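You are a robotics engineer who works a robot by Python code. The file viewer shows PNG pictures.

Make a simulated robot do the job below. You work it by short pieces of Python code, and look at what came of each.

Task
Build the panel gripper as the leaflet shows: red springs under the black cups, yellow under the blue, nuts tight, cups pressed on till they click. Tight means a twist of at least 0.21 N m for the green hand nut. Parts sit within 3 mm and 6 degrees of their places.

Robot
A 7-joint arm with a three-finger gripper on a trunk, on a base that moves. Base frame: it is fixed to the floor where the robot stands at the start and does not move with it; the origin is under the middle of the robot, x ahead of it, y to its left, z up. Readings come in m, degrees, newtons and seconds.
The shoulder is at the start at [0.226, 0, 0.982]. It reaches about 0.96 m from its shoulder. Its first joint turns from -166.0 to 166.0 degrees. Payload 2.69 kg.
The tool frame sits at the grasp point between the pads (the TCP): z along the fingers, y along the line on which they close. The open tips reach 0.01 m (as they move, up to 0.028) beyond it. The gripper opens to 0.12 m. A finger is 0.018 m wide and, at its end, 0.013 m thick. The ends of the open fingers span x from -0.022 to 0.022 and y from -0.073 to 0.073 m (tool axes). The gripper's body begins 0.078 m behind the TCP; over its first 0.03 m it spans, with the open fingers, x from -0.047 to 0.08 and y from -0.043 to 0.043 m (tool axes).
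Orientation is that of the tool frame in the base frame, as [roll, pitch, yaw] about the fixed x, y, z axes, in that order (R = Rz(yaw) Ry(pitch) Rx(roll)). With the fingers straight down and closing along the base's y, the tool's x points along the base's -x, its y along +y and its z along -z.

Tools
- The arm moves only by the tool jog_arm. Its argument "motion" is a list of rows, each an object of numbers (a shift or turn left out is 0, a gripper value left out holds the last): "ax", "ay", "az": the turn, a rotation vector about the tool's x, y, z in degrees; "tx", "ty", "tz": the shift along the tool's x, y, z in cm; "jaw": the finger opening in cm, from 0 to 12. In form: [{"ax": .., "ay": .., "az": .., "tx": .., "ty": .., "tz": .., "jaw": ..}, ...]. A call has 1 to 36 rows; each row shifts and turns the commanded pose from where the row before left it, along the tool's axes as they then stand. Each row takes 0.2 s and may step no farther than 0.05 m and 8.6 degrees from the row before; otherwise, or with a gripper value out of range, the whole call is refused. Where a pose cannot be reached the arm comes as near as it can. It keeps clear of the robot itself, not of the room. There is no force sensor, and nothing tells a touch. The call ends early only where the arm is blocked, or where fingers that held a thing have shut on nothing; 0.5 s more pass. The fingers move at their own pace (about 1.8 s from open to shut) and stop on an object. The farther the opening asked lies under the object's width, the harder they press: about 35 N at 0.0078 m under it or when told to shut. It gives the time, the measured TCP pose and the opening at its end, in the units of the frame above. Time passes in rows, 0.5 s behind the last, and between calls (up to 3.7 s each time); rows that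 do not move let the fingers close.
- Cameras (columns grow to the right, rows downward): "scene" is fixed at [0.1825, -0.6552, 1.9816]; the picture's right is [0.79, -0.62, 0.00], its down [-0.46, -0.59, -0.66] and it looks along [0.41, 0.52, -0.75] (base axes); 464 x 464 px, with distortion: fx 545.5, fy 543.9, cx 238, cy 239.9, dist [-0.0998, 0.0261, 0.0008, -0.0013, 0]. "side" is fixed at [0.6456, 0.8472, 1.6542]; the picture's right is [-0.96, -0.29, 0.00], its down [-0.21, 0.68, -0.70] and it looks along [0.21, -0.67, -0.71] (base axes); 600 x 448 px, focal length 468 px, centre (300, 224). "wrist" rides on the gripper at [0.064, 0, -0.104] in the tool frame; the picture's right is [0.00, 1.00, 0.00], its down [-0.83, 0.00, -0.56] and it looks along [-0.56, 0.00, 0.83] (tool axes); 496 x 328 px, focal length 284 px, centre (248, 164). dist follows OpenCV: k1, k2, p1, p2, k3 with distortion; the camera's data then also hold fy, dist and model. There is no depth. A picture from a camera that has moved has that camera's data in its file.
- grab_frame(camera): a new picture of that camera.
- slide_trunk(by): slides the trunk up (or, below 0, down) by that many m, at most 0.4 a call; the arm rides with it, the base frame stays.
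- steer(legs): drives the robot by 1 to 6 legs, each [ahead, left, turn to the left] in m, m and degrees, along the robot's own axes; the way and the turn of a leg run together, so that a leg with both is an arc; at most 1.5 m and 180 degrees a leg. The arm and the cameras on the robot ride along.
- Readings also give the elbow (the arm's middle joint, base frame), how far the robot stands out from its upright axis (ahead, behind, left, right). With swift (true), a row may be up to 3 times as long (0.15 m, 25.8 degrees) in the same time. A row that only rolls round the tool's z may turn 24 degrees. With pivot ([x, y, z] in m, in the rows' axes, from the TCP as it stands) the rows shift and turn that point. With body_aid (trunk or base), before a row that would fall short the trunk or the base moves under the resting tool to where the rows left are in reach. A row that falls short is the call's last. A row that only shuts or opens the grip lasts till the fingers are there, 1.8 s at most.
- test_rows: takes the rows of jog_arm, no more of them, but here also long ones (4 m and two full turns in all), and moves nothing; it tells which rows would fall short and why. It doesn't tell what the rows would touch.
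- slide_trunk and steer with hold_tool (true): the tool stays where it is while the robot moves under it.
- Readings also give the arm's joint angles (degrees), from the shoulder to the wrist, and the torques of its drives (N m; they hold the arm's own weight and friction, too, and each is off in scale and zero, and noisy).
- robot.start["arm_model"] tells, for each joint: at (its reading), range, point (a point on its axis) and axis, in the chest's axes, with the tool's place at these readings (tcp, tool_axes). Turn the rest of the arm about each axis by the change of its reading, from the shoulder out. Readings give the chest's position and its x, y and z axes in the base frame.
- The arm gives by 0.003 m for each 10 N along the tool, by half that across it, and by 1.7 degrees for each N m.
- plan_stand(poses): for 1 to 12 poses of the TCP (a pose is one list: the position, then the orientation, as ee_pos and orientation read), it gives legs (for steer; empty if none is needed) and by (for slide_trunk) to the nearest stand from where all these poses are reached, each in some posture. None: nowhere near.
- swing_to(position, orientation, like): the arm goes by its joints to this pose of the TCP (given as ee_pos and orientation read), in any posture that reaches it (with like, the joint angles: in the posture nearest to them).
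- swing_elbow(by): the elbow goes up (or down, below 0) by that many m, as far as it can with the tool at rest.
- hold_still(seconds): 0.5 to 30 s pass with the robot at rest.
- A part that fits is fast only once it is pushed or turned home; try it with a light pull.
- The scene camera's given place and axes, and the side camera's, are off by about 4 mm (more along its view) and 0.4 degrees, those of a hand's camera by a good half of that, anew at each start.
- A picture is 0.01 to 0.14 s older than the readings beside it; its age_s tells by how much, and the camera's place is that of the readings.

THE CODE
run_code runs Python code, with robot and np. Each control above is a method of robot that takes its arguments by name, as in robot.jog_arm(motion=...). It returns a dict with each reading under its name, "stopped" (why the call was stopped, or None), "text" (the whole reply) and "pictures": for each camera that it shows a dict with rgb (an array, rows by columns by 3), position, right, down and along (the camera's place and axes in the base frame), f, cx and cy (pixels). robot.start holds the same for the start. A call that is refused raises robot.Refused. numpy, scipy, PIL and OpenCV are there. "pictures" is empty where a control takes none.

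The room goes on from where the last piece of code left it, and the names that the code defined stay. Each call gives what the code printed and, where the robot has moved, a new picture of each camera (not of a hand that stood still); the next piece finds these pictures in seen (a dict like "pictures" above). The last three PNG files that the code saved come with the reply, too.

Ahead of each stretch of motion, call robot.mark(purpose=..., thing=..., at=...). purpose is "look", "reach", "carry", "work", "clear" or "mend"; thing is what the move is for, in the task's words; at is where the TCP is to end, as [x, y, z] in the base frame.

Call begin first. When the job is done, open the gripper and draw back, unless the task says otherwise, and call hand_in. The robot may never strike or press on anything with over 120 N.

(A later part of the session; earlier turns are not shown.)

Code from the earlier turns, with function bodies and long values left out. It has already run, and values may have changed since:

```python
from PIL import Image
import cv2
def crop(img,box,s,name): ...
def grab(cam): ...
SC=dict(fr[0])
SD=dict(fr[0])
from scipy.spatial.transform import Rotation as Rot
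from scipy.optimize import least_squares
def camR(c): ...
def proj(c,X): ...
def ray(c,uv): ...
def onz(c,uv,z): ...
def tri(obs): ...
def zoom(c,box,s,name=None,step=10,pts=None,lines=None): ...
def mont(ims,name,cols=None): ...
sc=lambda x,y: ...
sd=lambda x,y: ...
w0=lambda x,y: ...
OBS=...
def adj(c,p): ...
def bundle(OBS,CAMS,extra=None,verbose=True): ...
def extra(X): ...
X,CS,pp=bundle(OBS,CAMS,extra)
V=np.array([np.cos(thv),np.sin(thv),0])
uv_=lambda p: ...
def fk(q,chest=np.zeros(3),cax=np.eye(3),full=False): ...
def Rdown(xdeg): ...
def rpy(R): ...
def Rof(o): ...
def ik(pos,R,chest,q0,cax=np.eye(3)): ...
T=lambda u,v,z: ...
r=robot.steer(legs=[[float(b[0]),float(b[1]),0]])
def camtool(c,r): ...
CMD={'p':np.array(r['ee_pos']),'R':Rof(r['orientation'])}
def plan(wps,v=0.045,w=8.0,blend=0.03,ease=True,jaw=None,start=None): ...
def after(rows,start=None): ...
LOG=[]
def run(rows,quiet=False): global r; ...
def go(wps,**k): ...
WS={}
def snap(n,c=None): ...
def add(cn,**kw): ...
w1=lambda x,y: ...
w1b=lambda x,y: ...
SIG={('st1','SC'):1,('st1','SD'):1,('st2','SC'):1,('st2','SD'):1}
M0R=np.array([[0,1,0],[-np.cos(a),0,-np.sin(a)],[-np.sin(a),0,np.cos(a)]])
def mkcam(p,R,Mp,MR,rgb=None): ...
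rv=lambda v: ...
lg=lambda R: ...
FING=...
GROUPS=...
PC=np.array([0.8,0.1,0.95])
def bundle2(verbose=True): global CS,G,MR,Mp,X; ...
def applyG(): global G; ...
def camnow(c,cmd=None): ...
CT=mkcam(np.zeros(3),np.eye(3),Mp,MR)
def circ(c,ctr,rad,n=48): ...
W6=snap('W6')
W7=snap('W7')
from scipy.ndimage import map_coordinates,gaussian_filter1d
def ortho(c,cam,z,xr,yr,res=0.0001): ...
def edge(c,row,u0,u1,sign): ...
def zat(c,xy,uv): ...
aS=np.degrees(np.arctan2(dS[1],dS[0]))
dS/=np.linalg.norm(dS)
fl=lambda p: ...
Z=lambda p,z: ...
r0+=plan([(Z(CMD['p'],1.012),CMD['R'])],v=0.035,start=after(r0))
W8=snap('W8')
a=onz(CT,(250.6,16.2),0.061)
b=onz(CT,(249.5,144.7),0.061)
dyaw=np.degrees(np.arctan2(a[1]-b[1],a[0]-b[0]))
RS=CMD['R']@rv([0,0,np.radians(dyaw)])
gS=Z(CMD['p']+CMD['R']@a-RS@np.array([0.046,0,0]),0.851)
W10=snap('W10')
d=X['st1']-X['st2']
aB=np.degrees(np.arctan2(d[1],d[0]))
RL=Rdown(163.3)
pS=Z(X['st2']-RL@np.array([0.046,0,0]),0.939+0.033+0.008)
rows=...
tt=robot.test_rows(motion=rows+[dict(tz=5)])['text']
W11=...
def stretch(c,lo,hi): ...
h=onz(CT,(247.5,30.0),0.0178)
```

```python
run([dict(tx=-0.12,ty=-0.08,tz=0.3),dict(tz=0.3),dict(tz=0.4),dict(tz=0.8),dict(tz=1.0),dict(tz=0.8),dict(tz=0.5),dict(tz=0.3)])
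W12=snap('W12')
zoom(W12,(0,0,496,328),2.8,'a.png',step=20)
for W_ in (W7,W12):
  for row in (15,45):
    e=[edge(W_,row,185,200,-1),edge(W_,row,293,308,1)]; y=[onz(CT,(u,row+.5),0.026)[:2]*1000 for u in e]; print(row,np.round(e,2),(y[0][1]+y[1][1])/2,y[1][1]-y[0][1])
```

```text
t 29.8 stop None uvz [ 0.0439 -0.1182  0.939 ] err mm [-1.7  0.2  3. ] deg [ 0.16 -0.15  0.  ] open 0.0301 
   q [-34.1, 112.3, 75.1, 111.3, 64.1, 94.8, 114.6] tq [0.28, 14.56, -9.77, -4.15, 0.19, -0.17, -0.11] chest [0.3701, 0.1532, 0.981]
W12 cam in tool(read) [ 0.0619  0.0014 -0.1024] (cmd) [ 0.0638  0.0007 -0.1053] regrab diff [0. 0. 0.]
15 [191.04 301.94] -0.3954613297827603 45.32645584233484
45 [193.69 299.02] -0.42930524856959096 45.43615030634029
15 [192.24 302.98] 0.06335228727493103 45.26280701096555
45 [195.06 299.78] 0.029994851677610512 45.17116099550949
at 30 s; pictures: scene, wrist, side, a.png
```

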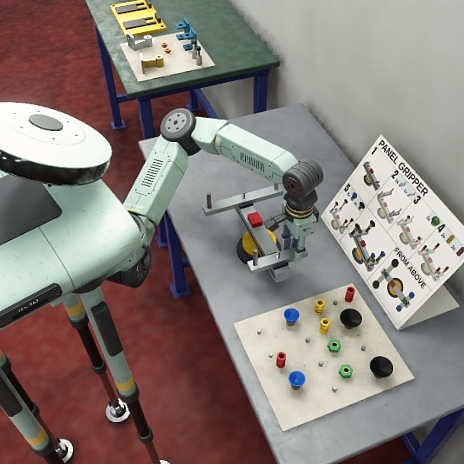

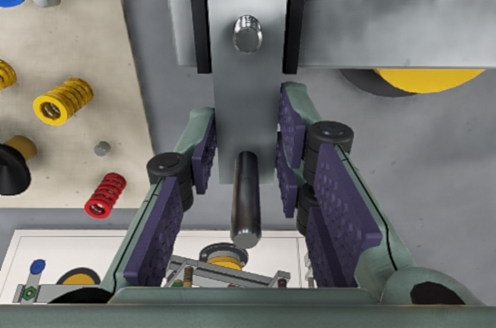

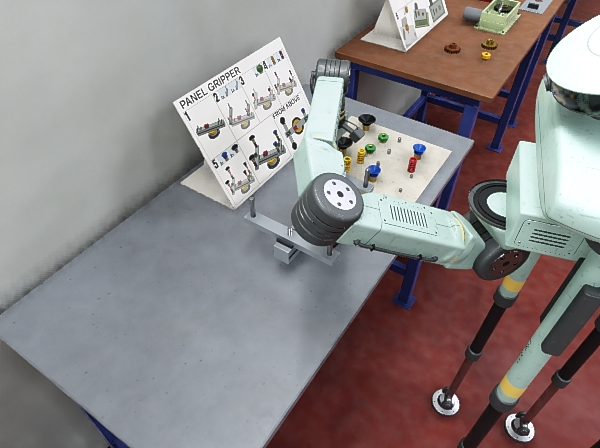

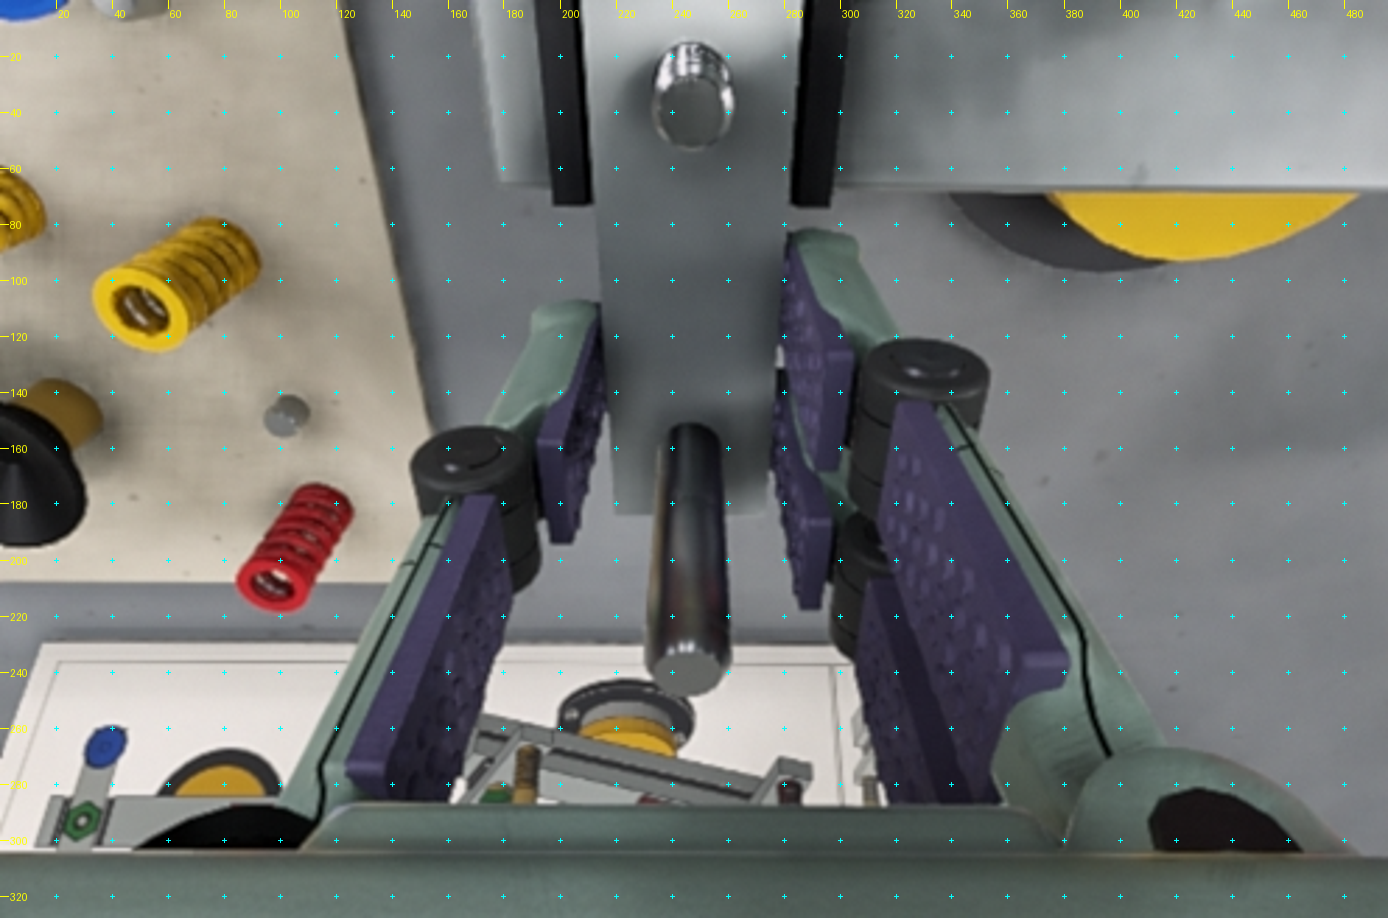

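```python
def orthoW(c,cam,ctr,half=0.03,res=0.00012):
    xs=np.arange(-half,half,res); XX,YY=np.meshgrid(xs,-xs)
    uv=proj(cam,np.stack([XX.ravel()+ctr[0],YY.ravel()+ctr[1],np.full(XX.size,ctr[2])],1))
    im=np.stack([map_coordinates(c['rgb'][:,:,k].astype(float),[uv[:,1]-.5,uv[:,0]-.5],order=3,mode='nearest').reshape(XX.shape) for k in range(3)],2)
    return Image.fromarray(np.clip(im,0,255).astype(np.uint8))
mont([orthoW(CS[c],CS[c],X[n]) for n,c in (('nutA','W1'),('nutA','SC'),('nutA','W0'),('nutB','SD'),('nutB','SC'),('nutB','W0'))],'a.png',3)
def greenness(rgb):
    f=rgb.astype(float); return (f[...,1]-np.maximum(f[...,0],f[...,2]))/(f[...,1]+10)
def hexmask(cam,ctr,af,ang,ztop,zbot,box,ss=6):
    a=np.radians(ang+30+60*np.arange(6)); Rr=af/np.sqrt(3)
    pts=np.array([[ctr[0]+Rr*np.cos(t),ctr[1]+Rr*np.sin(t),z] for t in a for z in (ztop,zbot)])
    uv=(proj(cam,pts)-box[:2])*ss-0.5; m=np.zeros(((box[3]-box[1])*ss,(box[2]-box[0])*ss),np.uint8)
    cv2.fillConvexPoly(m,cv2.convexHull((uv*16).round().astype(np.int32)),255,shift=4)
    return cv2.GaussianBlur(cv2.resize(m,None,fx=1/ss,fy=1/ss,interpolation=cv2.INTER_AREA)/255.,(0,0),0.6)
from scipy.optimize import minimize
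from scipy.ndimage import binary_fill_holes,binary_erosion
for n,c in (('nutA','W1'),('nutA','SC'),('nutA','W0'),('nutB','SC'),('nutB','W0')):
    cam=CS[c]; u=proj(cam,X[n])[0].astype(int); box=np.array([u[0]-15,u[1]-15,u[0]+15,u[1]+15])
    g=np.clip(greenness(cam['rgb'][box[1]:box[3],box[0]:box[2]])/0.33,0,1); g[binary_erosion(binary_fill_holes(g>.4),iterations=1)]=1
    best=[]
    for ang in range(0,60,5):
        s=minimize(lambda p:((hexmask(cam,X[n][:2]+p[:2]/1000,p[2]/1000,ang,X[n][2]-.001,X[n][2]-.013,box)-g)**2).sum(),[0,0,28],method='Nelder-Mead',options=dict(initial_simplex=np.array([0,0,28])+np.r_[np.zeros((1,3)),np.eye(3)],xatol=.05,fatol=.01))
        best.append((round(s.fun,2),ang,s.x.round(1)))
    print(n,c,sorted(best,key=lambda b:b[0])[:3])
```

```text
nutA W1 [(np.float64(1.31), 40, array([ 0.4, -0.1, 27. ])), (np.float64(1.86), 35, array([ 0.3, -0.1, 26.9])), (np.float64(2.34), 45, array([ 0.4, -0.1, 27.3]))]
nutA SC [(np.float64(0.66), 40, array([ 0.3,  0.1, 28.3])), (np.float64(0.67), 45, array([ 0.3,  0. , 28.3])), (np.float64(0.89), 35, array([ 0.4,  0. , 28.1]))]
nutA W0 [(np.float64(1.68), 40, array([ 0.9,  0.2, 26.6])), (np.float64(1.74), 45, array([ 0.8,  0.2, 26.5])), (np.float64(2.08), 35, array([ 0.7,  0.2, 26.9]))]
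nutB SC [(np.float64(0.64), 50, array([-0.2,  0. , 28.2])), (np.float64(0.81), 55, array([-0.3,  0.2, 28.5])), (np.float64(1.0), 45, array([-0.1,  0.1, 28.2]))]
nutB W0 [(np.float64(1.16), 50, array([ 0.1,  0.2, 26.4])), (np.float64(1.16), 55, array([-0. ,  0.2, 26.3])), (np.float64(1.31), 45, array([-0.1,  0.3, 26.3]))]
at 30 s; pictures: a.png
```

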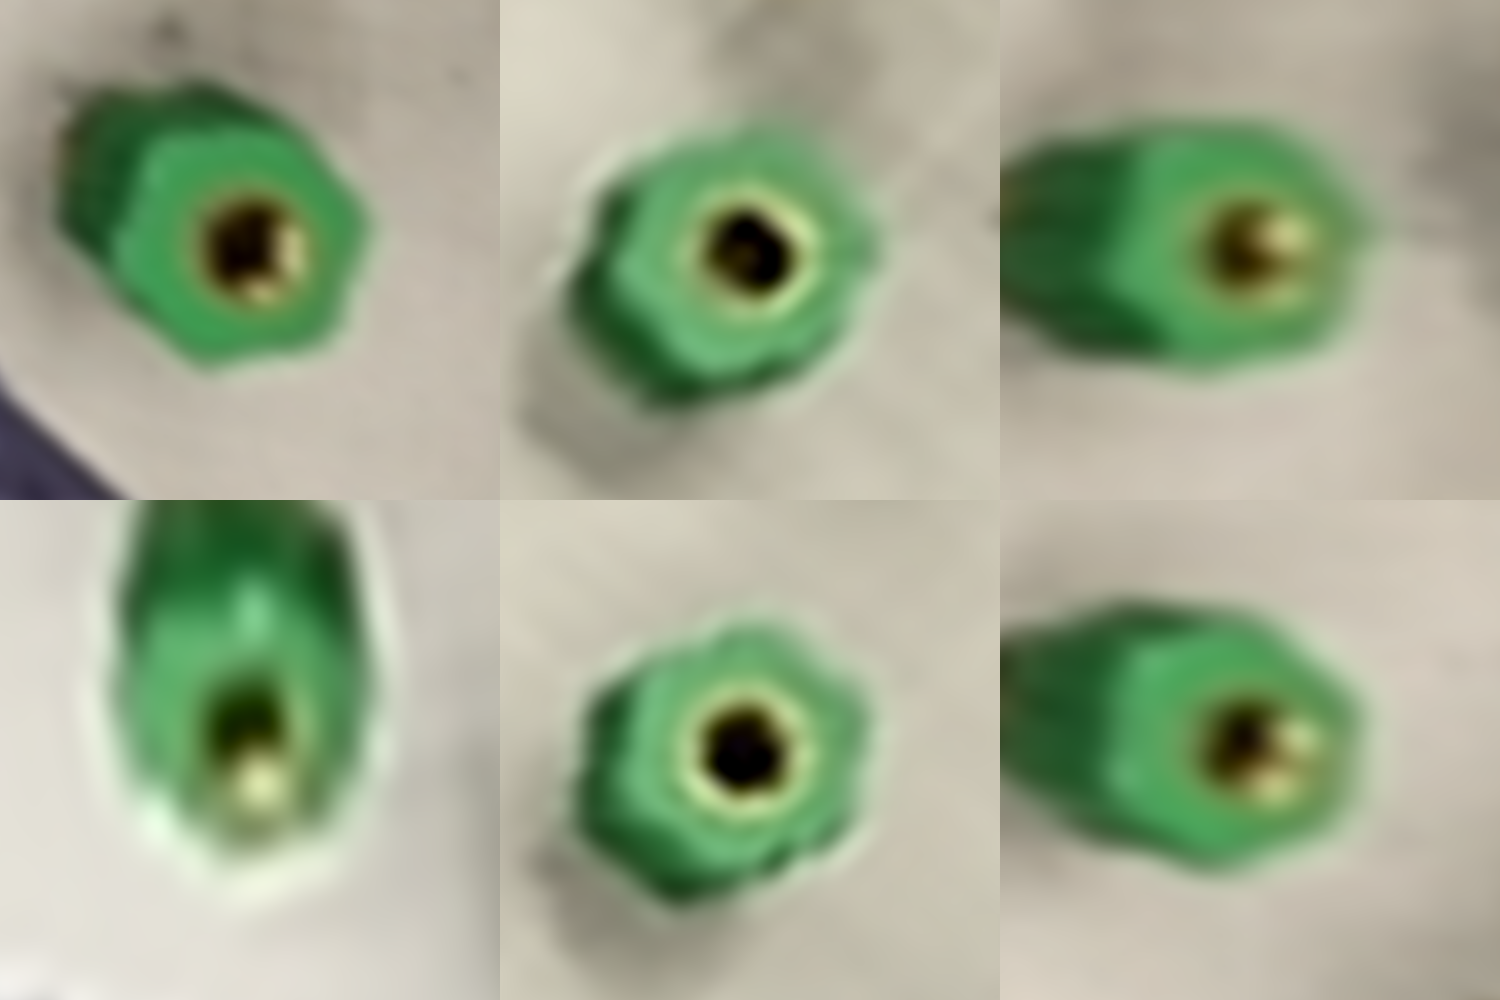

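```python
robot.mark(purpose='clear',thing='short cross arm',at=fl(Z(CMD['p'],1.012)))
r0=[dict(jaw=4.2)]+plan([(Z(CMD['p'],1.012),CMD['R'])],v=0.035)
run(r0); W13=snap('W13')
gN=Z(X['nutA'],0.860); RN=Rdown(311)
rows=plan([(T(0.04,-0.21,1.02),Rdown(215)),(Z(gN,0.95),Rdown(290)),(Z(gN,0.892),RN,0.03)],blend=0.05,w=8.5)
tt=robot.test_rows(motion=rows+[dict(tz=3.2)])['text']; print(len(rows),tt)
if 'every row' in tt:
    robot.mark(purpose='reach',thing='green hand nut',at=fl(gN))
    run(rows); W14=snap('W14')
    zoom(W14,(0,0,496,328),2.8,'a.png',step=20,pts=proj(camnow(W14),np.array(list(X.values()))))
    zoom(W14,(200,60,300,160),9,'c.png')
zoom(W13,(0,0,496,328),2.8,'b.png',step=20,pts=proj(camnow(W13),np.array(list(X.values()))))
```

```text
t 31.7 stop None uvz [ 0.044  -0.1179  1.0121] err mm [-1.5  0.5  0.1] deg [ 0.16 -0.15  0.  ] open 0.0414 
   q [-33.5, 117.5, 69.3, 103.7, 58.0, 101.3, 117.2] tq [1.24, 14.12, -8.79, -4.84, -0.12, 0.04, -0.11] chest [0.3713, 0.152, 0.982]
W13 cam in tool(read) [ 0.0623  0.0008 -0.1035] (cmd) [ 0.0641  0.0005 -0.1035] regrab diff [0. 0. 0.]
19 every row is in reach
t 36.0 stop None uvz [ 0.0415 -0.3627  0.8931] err mm [-0.4 -2.6  1.1] deg [-0.   0.   0.1] open 0.0414 
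   q [5.0, 111.2, 88.4, 93.2, 68.7, 90.4, -50.7] tq [0.54, 17.52, -9.76, -3.3, -0.06, -0.19, 0.03] chest [0.3712, 0.1521, 0.982]
W14 cam in tool(read) [ 0.0619 -0.0015 -0.1036] (cmd) [ 0.0636  0.0004 -0.1047] regrab diff [0. 0. 0.]
at 36 s; pictures: scene, wrist, side, a.png, c.png, b.png
```

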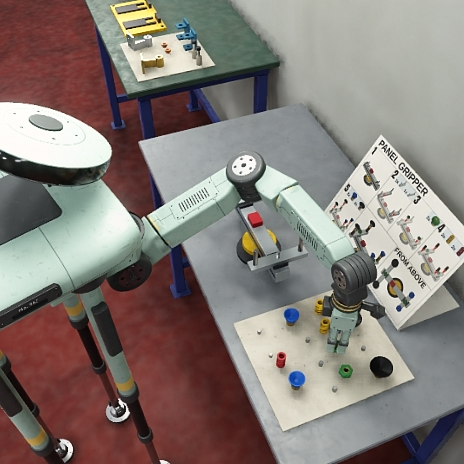

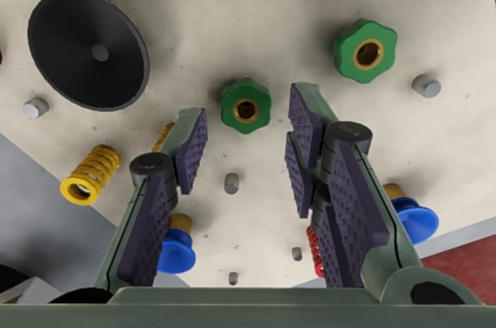

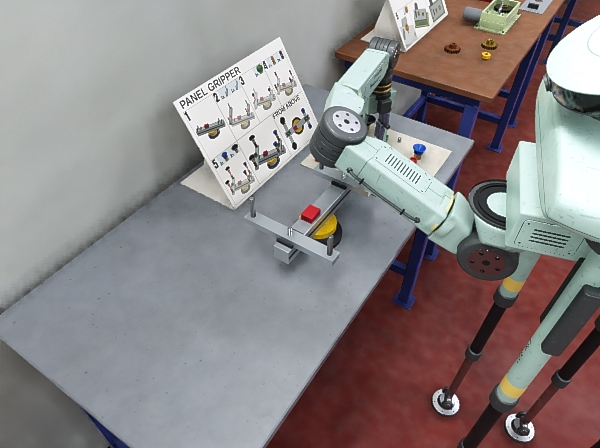

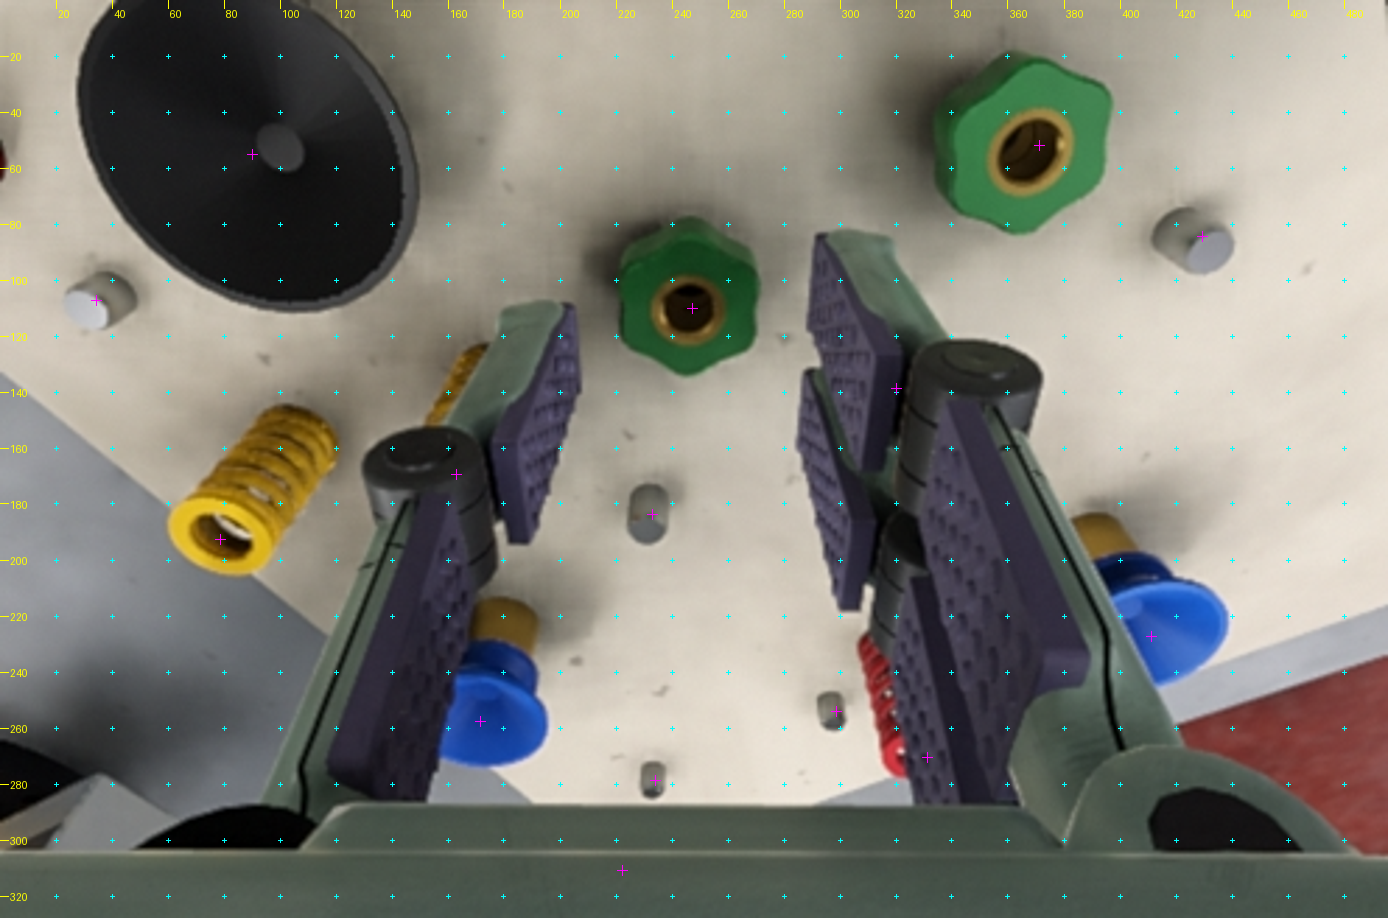

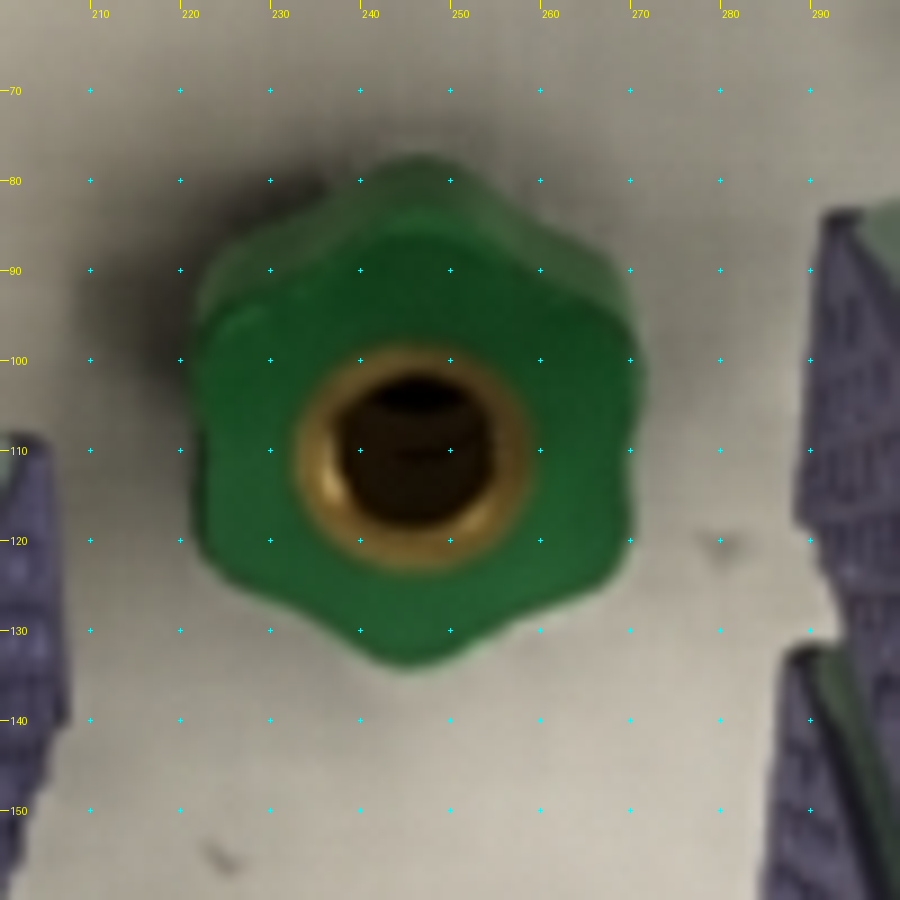

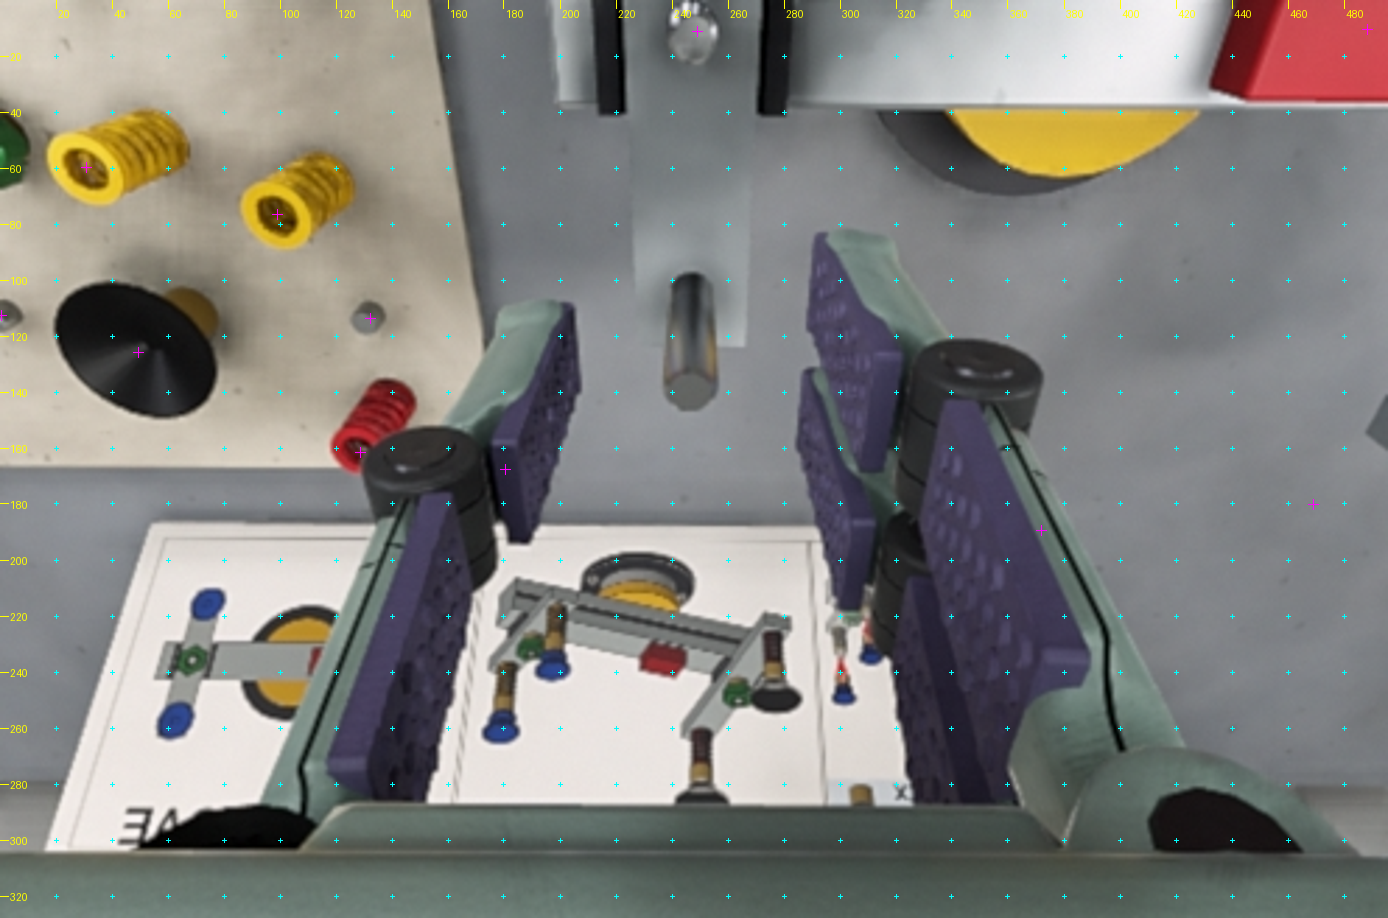

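```python
q=lambda x,y:(x/2.8,y/2.8)
add('W14',nutA=(246.0,110.7),nutB=q(1031,152),blackA=q(243,145),yelA=q(220,536),p1=q(652,780),p2=q(832,711),p3=q(648,514))
SIG[('blackA','W14')]=4
add('W13',yelA=q(277,215),yelB=q(86,168),p7=q(368,318),st2=q(692,38),Pb1=q(690,392))
add('W11',yelA=q(226,253),redA=q(325,506),p7=q(336,358),st2=(245.9,24.5))
add('W8',st1=q(689,36),Pa1=q(688,526),bc3=q(830,104),rb1=q(434,80),rib1=q(785,115),rib2=q(597,114),Sc1=q(1160,439),Sp1=q(1175,554),lf=q(553,526),Sc2=q(791,500))
add('W9',Sh=(250.6,16.2),Sp1=q(699,479),Sc1=q(762,405))
WS['W12']['cmd']=None
add('W12',yelA=q(141,309),redA=q(274,585),p7=q(287,416),st2=q(692,115),Pb1=q(688,672))
import inspect
src_b=None
def bundle3(verbose=True,scmd=.0008):
    global X,CS,Mp,MR,G,CT
    names=[k for k in OBS if len(OBS[k])>1]; wn=[c for c in WS if any(c in OBS[k] for k in names)]
    C={'SC':SC,'SD':SD,**WS}
    X0=np.array([X[k] if k in X else tri([(C[c],np.array(uv)) for c,uv in OBS[k].items()])[0] for k in names])
    gm=[camtool(c,c['r']) for c in WS.values()]; gp=np.mean([g[0] for g in gm],0); gR=Rot.from_matrix(np.array([g[1] for g in gm])).mean().as_matrix()
    n0=25+6*len(wn)
    idx={cn:[i for i,k in enumerate(names) if cn in OBS[k]] for cn in ['SC','SD']+wn}
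    ob={cn:np.array([OBS[names[i]][cn] for i in idx[cn]]) for cn in idx}
    sg={cn:np.array([[SIG.get((names[i],cn),0.3 if cn[0]=='S' else 0.45)] for i in idx[cn]]) for cn in idx}
    LG=[l for l in LOG if np.linalg.norm(l[0]['p']-l[1]['ee_pos'])<0.004]
    Lp=np.array([l[0]['p'] for l in LG]); LR=Rot.from_matrix(np.array([l[0]['R'] for l in LG])); Rp=np.array([l[1]['ee_pos'] for l in LG]); RR=Rot.from_euler('xyz',[l[1]['orientation'] for l in LG],degrees=True)
    RW={cn:Rof(WS[cn]['r']['orientation']) for cn in wn}; RC={cn:camR(WS[cn]) for cn in wn}
    def unpack(p):
        cs={'SC':adj(SC,p[0:6]),'SD':adj(SD,p[6:12])}; Mp=gp+p[12:15]; MR=rv(p[15:18])@gR; G=(p[18:21],rv(p[21:24])); tp={}
        for i,cn in enumerate(wn):
            d=p[25+6*i:31+6*i]; tp[cn]=(np.array(WS[cn]['r']['ee_pos'])+d[:3],rv(d[3:])@RW[cn]); cs[cn]=mkcam(*tp[cn],Mp,MR,WS[cn]['rgb']); cs[cn]['tool']=tp[cn]
        return cs,Mp,MR,G,tp
    def f(p):
        cs,Mp,MR,G,tp=unpack(p); XX=p[n0:].reshape(-1,3); res=[]
        for cn,c in cs.items(): res.append(((proj(c,XX[idx[cn]])-ob[cn])/sg[cn]).ravel())
        s=np.array([.003,.003,.005,*np.radians([.3,.3,.3])]); res+=[p[0:6]/s,p[6:12]/s,p[12:18]/(s*.55)]
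        res+=[((PC+G[0]+(Lp-PC)@G[1].T-Rp)/.0012).ravel(),((Rot.from_matrix(G[1])*LR*RR.inv()).as_rotvec()/np.radians(.15)).ravel()]
        for cn in wn:
            P_,R_=tp[cn]; w=WS[cn]
            res+=[(P_+R_@gp-w['position'])/.0009,lg((gR@R_.T)@RC[cn].T)/np.radians(.1)]
            if w['cmd'] is not None: res+=[(PC+G[0]+G[1]@(w['cmd']['p']-PC)-P_)/scmd,lg(G[1]@w['cmd']['R']@R_.T)/np.radians(.12)]
        ct=mkcam(np.zeros(3),np.eye(3),Mp,MR)
        res+=[((proj(ct,[(a[0],a[1],0.0265+p[24]) for a,b in FING])-np.array([b for a,b in FING]))/0.8).ravel(),[p[24]/.001]]
        Xd=dict(zip(names,XX))
        for g in GROUPS:
            z=np.array([Xd[k][2] for k in g]); res.append((z-z.mean())/0.0003)
        return np.concatenate(res)
    s=least_squares(f,np.r_[np.zeros(n0),X0.ravel()],x_scale=0.001,loss='soft_l1',f_scale=1.5,max_nfev=12); p=s.x
    CS,Mp,MR,G,tp=unpack(p); X=dict(zip(names,p[n0:].reshape(-1,3))); CT=mkcam(np.zeros(3),np.eye(3),Mp,MR)
    if verbose:
        print('cost',s.cost,len(s.fun),len(p)); [print(n,p[i:i+3]*1000,np.degrees(p[i+3:i+6])) for n,i in (('SC',0),('SD',6),('mount',12),('G',18))]
        print('Mp',Mp,'MR vs nominal',np.degrees(lg(MR@M0R.T)),'given',gp,np.degrees(lg(gR@M0R.T)),'tip',0.0265+p[24])
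        for cn in wn:
            w=WS[cn]; P_,R_=tp[cn]
            print(cn,'vs read',((P_-w['r']['ee_pos'])*1000).round(1),'vs cmd',None if w['cmd'] is None else (((P_-(PC+G[0]+G[1]@(w['cmd']['p']-PC)))*1000).round(1),np.degrees(lg(R_@(G[1]@w['cmd']['R']).T)).round(2)),'rms',np.sqrt(np.mean((proj(CS[cn],np.array([X[names[i]] for i in idx[cn]]))-ob[cn])**2)).round(2))
bundle3()
for k in ['st1','st2','nutA','nutB','yelA','yelB','redA','redB','blueA','blueB','blackA','blackB','Pb1','m1','Sh']: print(k,X[k],uv_(X[k]),[np.round(proj(CS[c],X[k])[0]-uv,1) for c,uv in OBS[k].items()])
p,R=CS['W14']['tool']; print(R.T@(X['nutA']-p))
zt=(R.T@(X['nutA']-p))[2]
print([onz(CT,u,zt) for u in [(246.6,83.3),(245.4,134.7),(221.3,100),(271.8,101),(237,110),(255,110)]])
```

```text
cost 102.26170954571325 613 226
SC [0.0536 1.8414 1.6684] [ 0.159  -0.153  -0.2391]
SD [ 1.0377 -0.2816  1.7593] [ 0.1084 -0.0725 -0.001 ]
mount [ 1.9321  0.4764 -2.2026] [0.0296 0.0623 0.0965]
G [-0.0907 -0.2365  0.5165] [-0.0082 -0.0487  0.0142]
Mp [ 0.0646  0.0004 -0.1053] MR vs nominal [ 0.0252 -0.1004  0.3201] given [ 0.0626 -0.0001 -0.1031] [-0.0047 -0.1627  0.2237] tip 0.026454611580896344
W2 vs read [ 0.7 -0.3 -0.1] vs cmd (array([-0.5,  1. , -1.2]), array([-0.01,  0.16, -0.15])) rms 0.2
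W3 vs read [-0.4 -0.5  0.4] vs cmd (array([ 0.7,  1.5, -0.1]), array([ 0.07, -0.04,  0.08])) rms 0.14
W0 vs read [ 0.7 -0.9 -0. ] vs cmd None rms 0.13
W1 vs read [-0.9 -0.8 -0.7] vs cmd (array([-0.2, -0.4,  0.4]), array([-0.02,  0.  , -0.04])) rms 0.17
W5 vs read [-0.3  0.6  0.4] vs cmd (array([ 0.2, -0.6, -0.9]), array([-0.04,  0.02,  0.22])) rms 0.24
W6 vs read [0.3 1.  1. ] vs cmd (array([-0.2, -0.6, -0.1]), array([-0.01,  0.07,  0.3 ])) rms 0.25
W7 vs read [0.1 1.5 0.6] vs cmd None rms 0.17
W8 vs read [0.  0.4 0.1] vs cmd (array([0.2, 0.1, 0.3]), array([-0.04,  0.09,  0.05])) rms 0.3
W9 vs read [-0.4  0.3 -0. ] vs cmd (array([1.1, 0. , 0.3]), array([-0.07, -0.02,  0.07])) rms 0.4
W11 vs read [1.1 1.2 0. ] vs cmd (array([-0.4,  0.5, -0.5]), array([ 0.1 , -0.19, -0.05])) rms 0.15
W12 vs read [ 0.9  0.4 -0.6] vs cmd None rms 0.2
W13 vs read [1.1 0.  0.8] vs cmd (array([-0.4,  0.8,  0.3]), array([ 0.08, -0.1 , -0.03])) rms 0.11
W14 vs read [ 0.4  1.3 -0. ] vs cmd (array([-0. , -1. ,  0.5]), array([0.  , 0.06, 0.1 ])) rms 1.27
st1 [0.8688 0.1885 0.9392] [0.0002 0.1128 0.9392] [array([ 0.1, -0.7]), array([-0.8, -1.3]), array([-0.2, -0.1]), array([ 0.1, -0.4]), array([0.1, 0.3]), array([-0.1,  0. ]), array([ 0.2, -0.1])]
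st2 [ 0.8024 -0.0319  0.9392] [-0.0009 -0.1174  0.9392] [array([ 0.5, -0.2]), array([-0.3, -0.2]), array([-0.4,  0.1]), array([0.2, 0. ]), array([0.1, 0.1]), array([-0.1, -0.2])]
nutA [ 0.7738 -0.2769  0.846 ] [ 0.0412 -0.3604  0.846 ] [array([-0.1,  0. ]), array([0. , 0.2]), array([-0.1,  0.1]), array([-0.3,  0.2]), array([-0.,  0.])]
nutB [ 0.7472 -0.3418  0.846 ] [ 0.0342 -0.4301  0.846 ] [array([-0.1, -0.2]), array([0.2, 0.2]), array([0.1, 0. ]), array([ 0.1, -0.1])]
yelA [ 0.8205 -0.1757  0.8642] [ 0.0573 -0.2501  0.8642] [array([0.1, 0.2]), array([-0.1,  0.3]), array([ 0.1, -0.1]), array([-0.1,  0.2]), array([-0.2, -0.1]), array([-0.3,  0. ]), array([0.3, 0.1])]
yelB [ 0.7914 -0.2239  0.8642] [ 0.0431 -0.3046  0.8642] [array([-0., -0.]), array([-0.1,  0. ]), array([-0. , -0.2]), array([-0.,  0.])]
redA [ 0.9086 -0.1962  0.8642] [ 0.1476 -0.2448  0.8642] [array([-0. ,  0.3]), array([0. , 0.1]), array([ 0.3, -0.2]), array([ 0.2, -0.2]), array([-0.1,  0.5])]
redB [ 0.6469 -0.2277  0.8641] [-0.0944 -0.3493  0.8641] [array([0., 0.]), array([ 0.1, -0. ]), array([0.2, 0.2]), array([-0., -0.])]
blueA [ 0.7428 -0.156   0.8602] [-0.0229 -0.2533  0.8602] [array([-0.1,  0. ]), array([0. , 0.1]), array([-0.2, -0. ]), array([0. , 0.1])]
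blueB [ 0.6378 -0.2913  0.8602] [-0.085  -0.4128  0.8602] [array([0., 0.]), array([-0. , -0.3]), array([0.1, 0. ]), array([ 0.1, -0.1])]
blackA [ 0.8505 -0.254   0.8601] [ 0.1083 -0.3166  0.8601] [array([-0. ,  0.1]), array([-0.1,  0.2]), array([-0.1,  0.4]), array([2.9, 3.7])]
blackB [ 0.8088 -0.3919  0.8602] [ 0.1075 -0.4607  0.8602] [array([-0.,  0.]), array([-0.1, -0. ])]
Pb1 [ 0.862  -0.05    0.9724] [ 0.0613 -0.1178  0.9724] [array([0.1, 0.1]), array([-0. , -0.1])]
m1 [ 0.6294 -0.0687  0.8232] [-0.1563 -0.2018  0.8232] [array([-0.4, -0.3]), array([ 0. , -0.4]), array([-0.3, -0.3]), array([0.1, 0.2])]
Sh [1.0879 0.2522 0.8348] [0.1921 0.2361 0.8348] [array([0.1, 0. ]), array([0.2, 0. ]), array([-0. , -0.2]), array([-0.1,  0.1])]
[-0.0008 -0.0006  0.0471]
[array([ 0.0151, -0.0003,  0.0471]), array([-0.0163, -0.001 ,  0.0471]), array([ 0.0056, -0.0145,  0.0471]), array([0.0052, 0.0139, 0.0471]), array([-0.0004, -0.0058,  0.0471]), array([-0.0003,  0.0045,  0.0471])]
at 36 s; pictures: none, as the robot has not moved
```

```python
applyG()
RN=CMD['R']@rv([0,0,np.radians(1.2)]); gN=Z(CMD['p']+CMD['R']@np.array([-0.0007,-0.0006,0]),0.860)
run(plan([(gN,RN)],v=0.016,jaw=3.8)+[dict(jaw=1.6)]); W15=snap('W15')
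hN=Z(X['st2'],1.022); RH=Rdown(163.3+270)
rows=plan([(Z(gN,0.89),RN,0.02),(Z(gN,0.99)+0.03*V,Rdown(345)),(Z(hN,1.03)-0.08*V,Rdown(400)),(hN,RH)],blend=0.035,w=8.5)
tt=robot.test_rows(motion=rows+[dict(tz=5)])['text']; print(len(rows),tt)
if 'every row' in tt and abs(r['opening']-0.028)<0.003:
    robot.mark(purpose='carry',thing='green hand nut',at=fl(Z(hN,0.972)))
    run(rows); W16=snap('W16')
    zoom(W16,(0,0,496,328),2.8,'a.png',step=20,pts=proj(camnow(W16),np.array(list(X.values()))))
    mont([zoom(W15,(200,50,300,190),7),zoom(W16,(200,50,300,190),7,pts=proj(camnow(W16),X['st2']))],'b.png')
```

```text
t 38.0 stop None uvz [ 0.0398 -0.3597  0.8598] err mm [-1.2  0.2 -0.2] deg [0.01 0.05 0.19] open 0.0313 
   q [4.5, 109.0, 90.5, 95.5, 71.1, 87.7, -50.4] tq [1.11, 17.86, -9.68, -2.47, -0.06, -0.12, -0.06] chest [0.3712, 0.152, 0.982]
W15 cam in tool(read) [ 0.0638 -0.0015 -0.1033] (cmd) [ 0.0629 -0.0009 -0.1031] regrab diff [0. 0. 0.]
18 every row is in reach
at 38 s; pictures: scene, wrist, side
```

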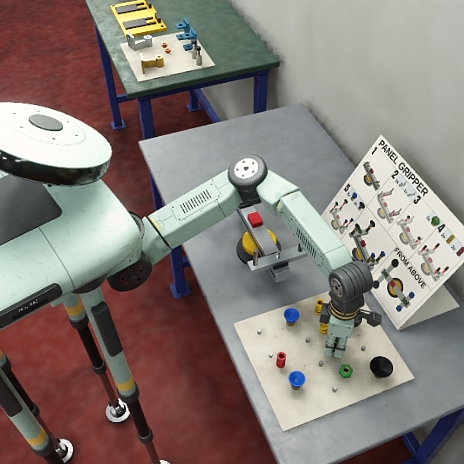

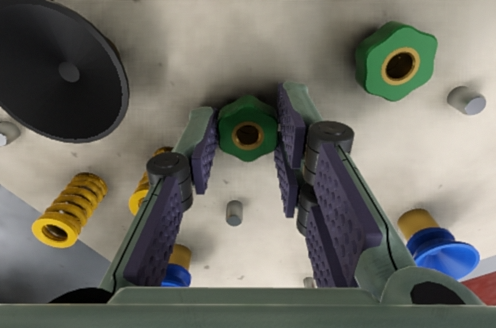

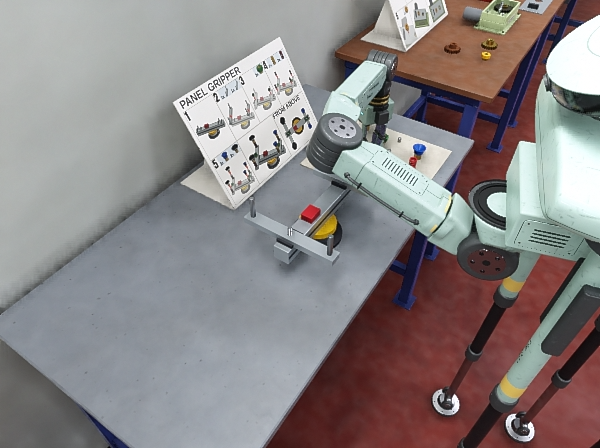

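```python
W15b=grab('wrist')
mont([zoom(W15,(195,75,305,185),6.5),zoom(W15b,(195,75,305,185),6.5,lines=[circ(CT,[0,0,0.014],0.0158),circ(CT,[0,0,0.014],0.0052),circ(CT,[0,0,0.028],0.0158)])],'a.png')
```

```text
at 38 s; pictures: a.png
```

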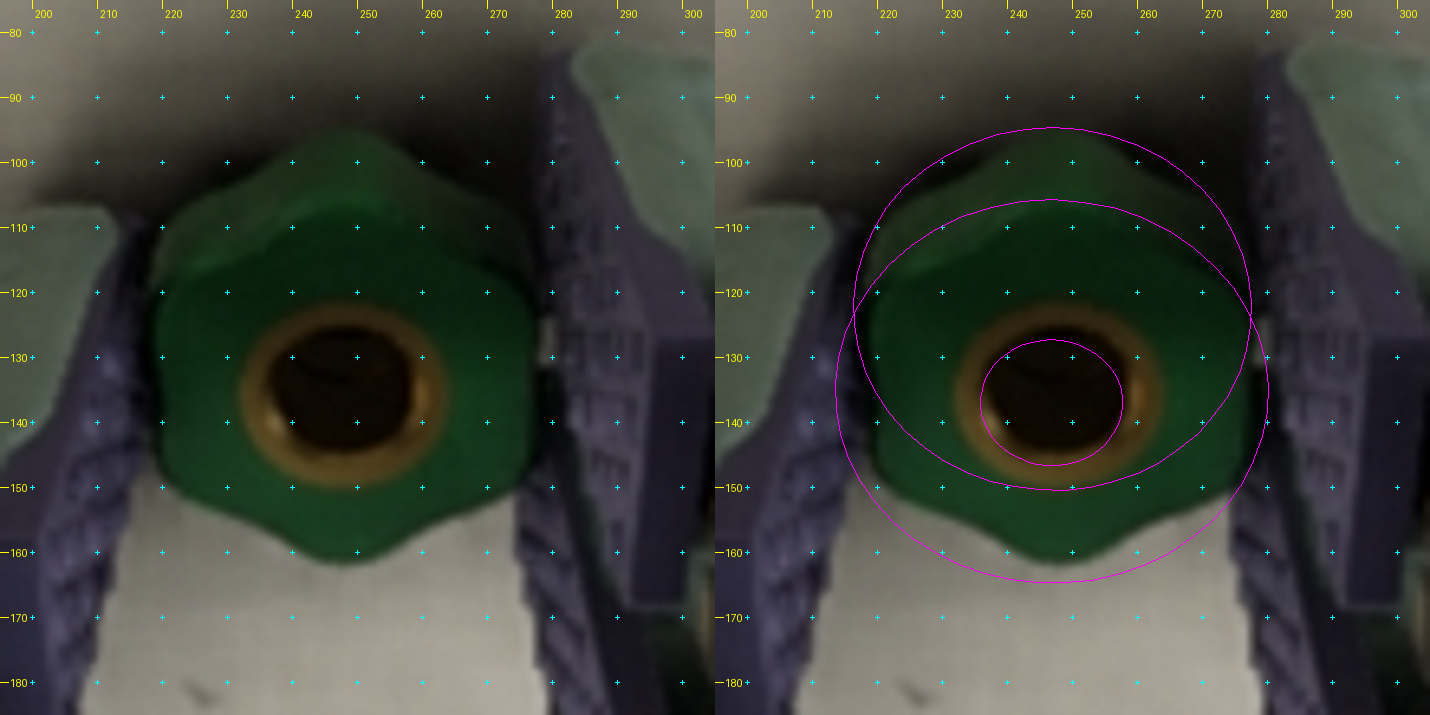

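```python
robot.mark(purpose='carry',thing='green hand nut',at=fl(Z(hN,0.972)))
run(rows); W16=snap('W16')
zoom(W16,(0,0,496,328),2.8,'a.png',step=20,pts=proj(camnow(W16),np.array(list(X.values()))))
zoom(W16,(175,20,325,170),7,'b.png',pts=proj(camnow(W16),X['st2']))
zoom(W15,(0,0,496,328),2.8,'c.png',step=20,pts=proj(camnow(W15),np.array(list(X.values()))))
```

```text
t 42.2 stop None uvz [ 0.0005 -0.1168  1.0243] err mm [1.5 0.2 2.3] deg [ 0.16 -0.15 -0.  ] open 0.0313 
   q [-38.4, 119.7, 64.7, 110.1, 53.2, 100.4, -156.2] tq [0.48, 11.97, -8.5, -5.15, 0.02, 0.0, 0.01] chest [0.3693, 0.1536, 0.9828]
W16 cam in tool(read) [ 0.0648  0.0017 -0.1023] (cmd) [ 0.0651  0.0029 -0.1048] regrab diff [0. 0. 0.]
at 42 s; pictures: scene, wrist, side, a.png, b.png, c.png
```

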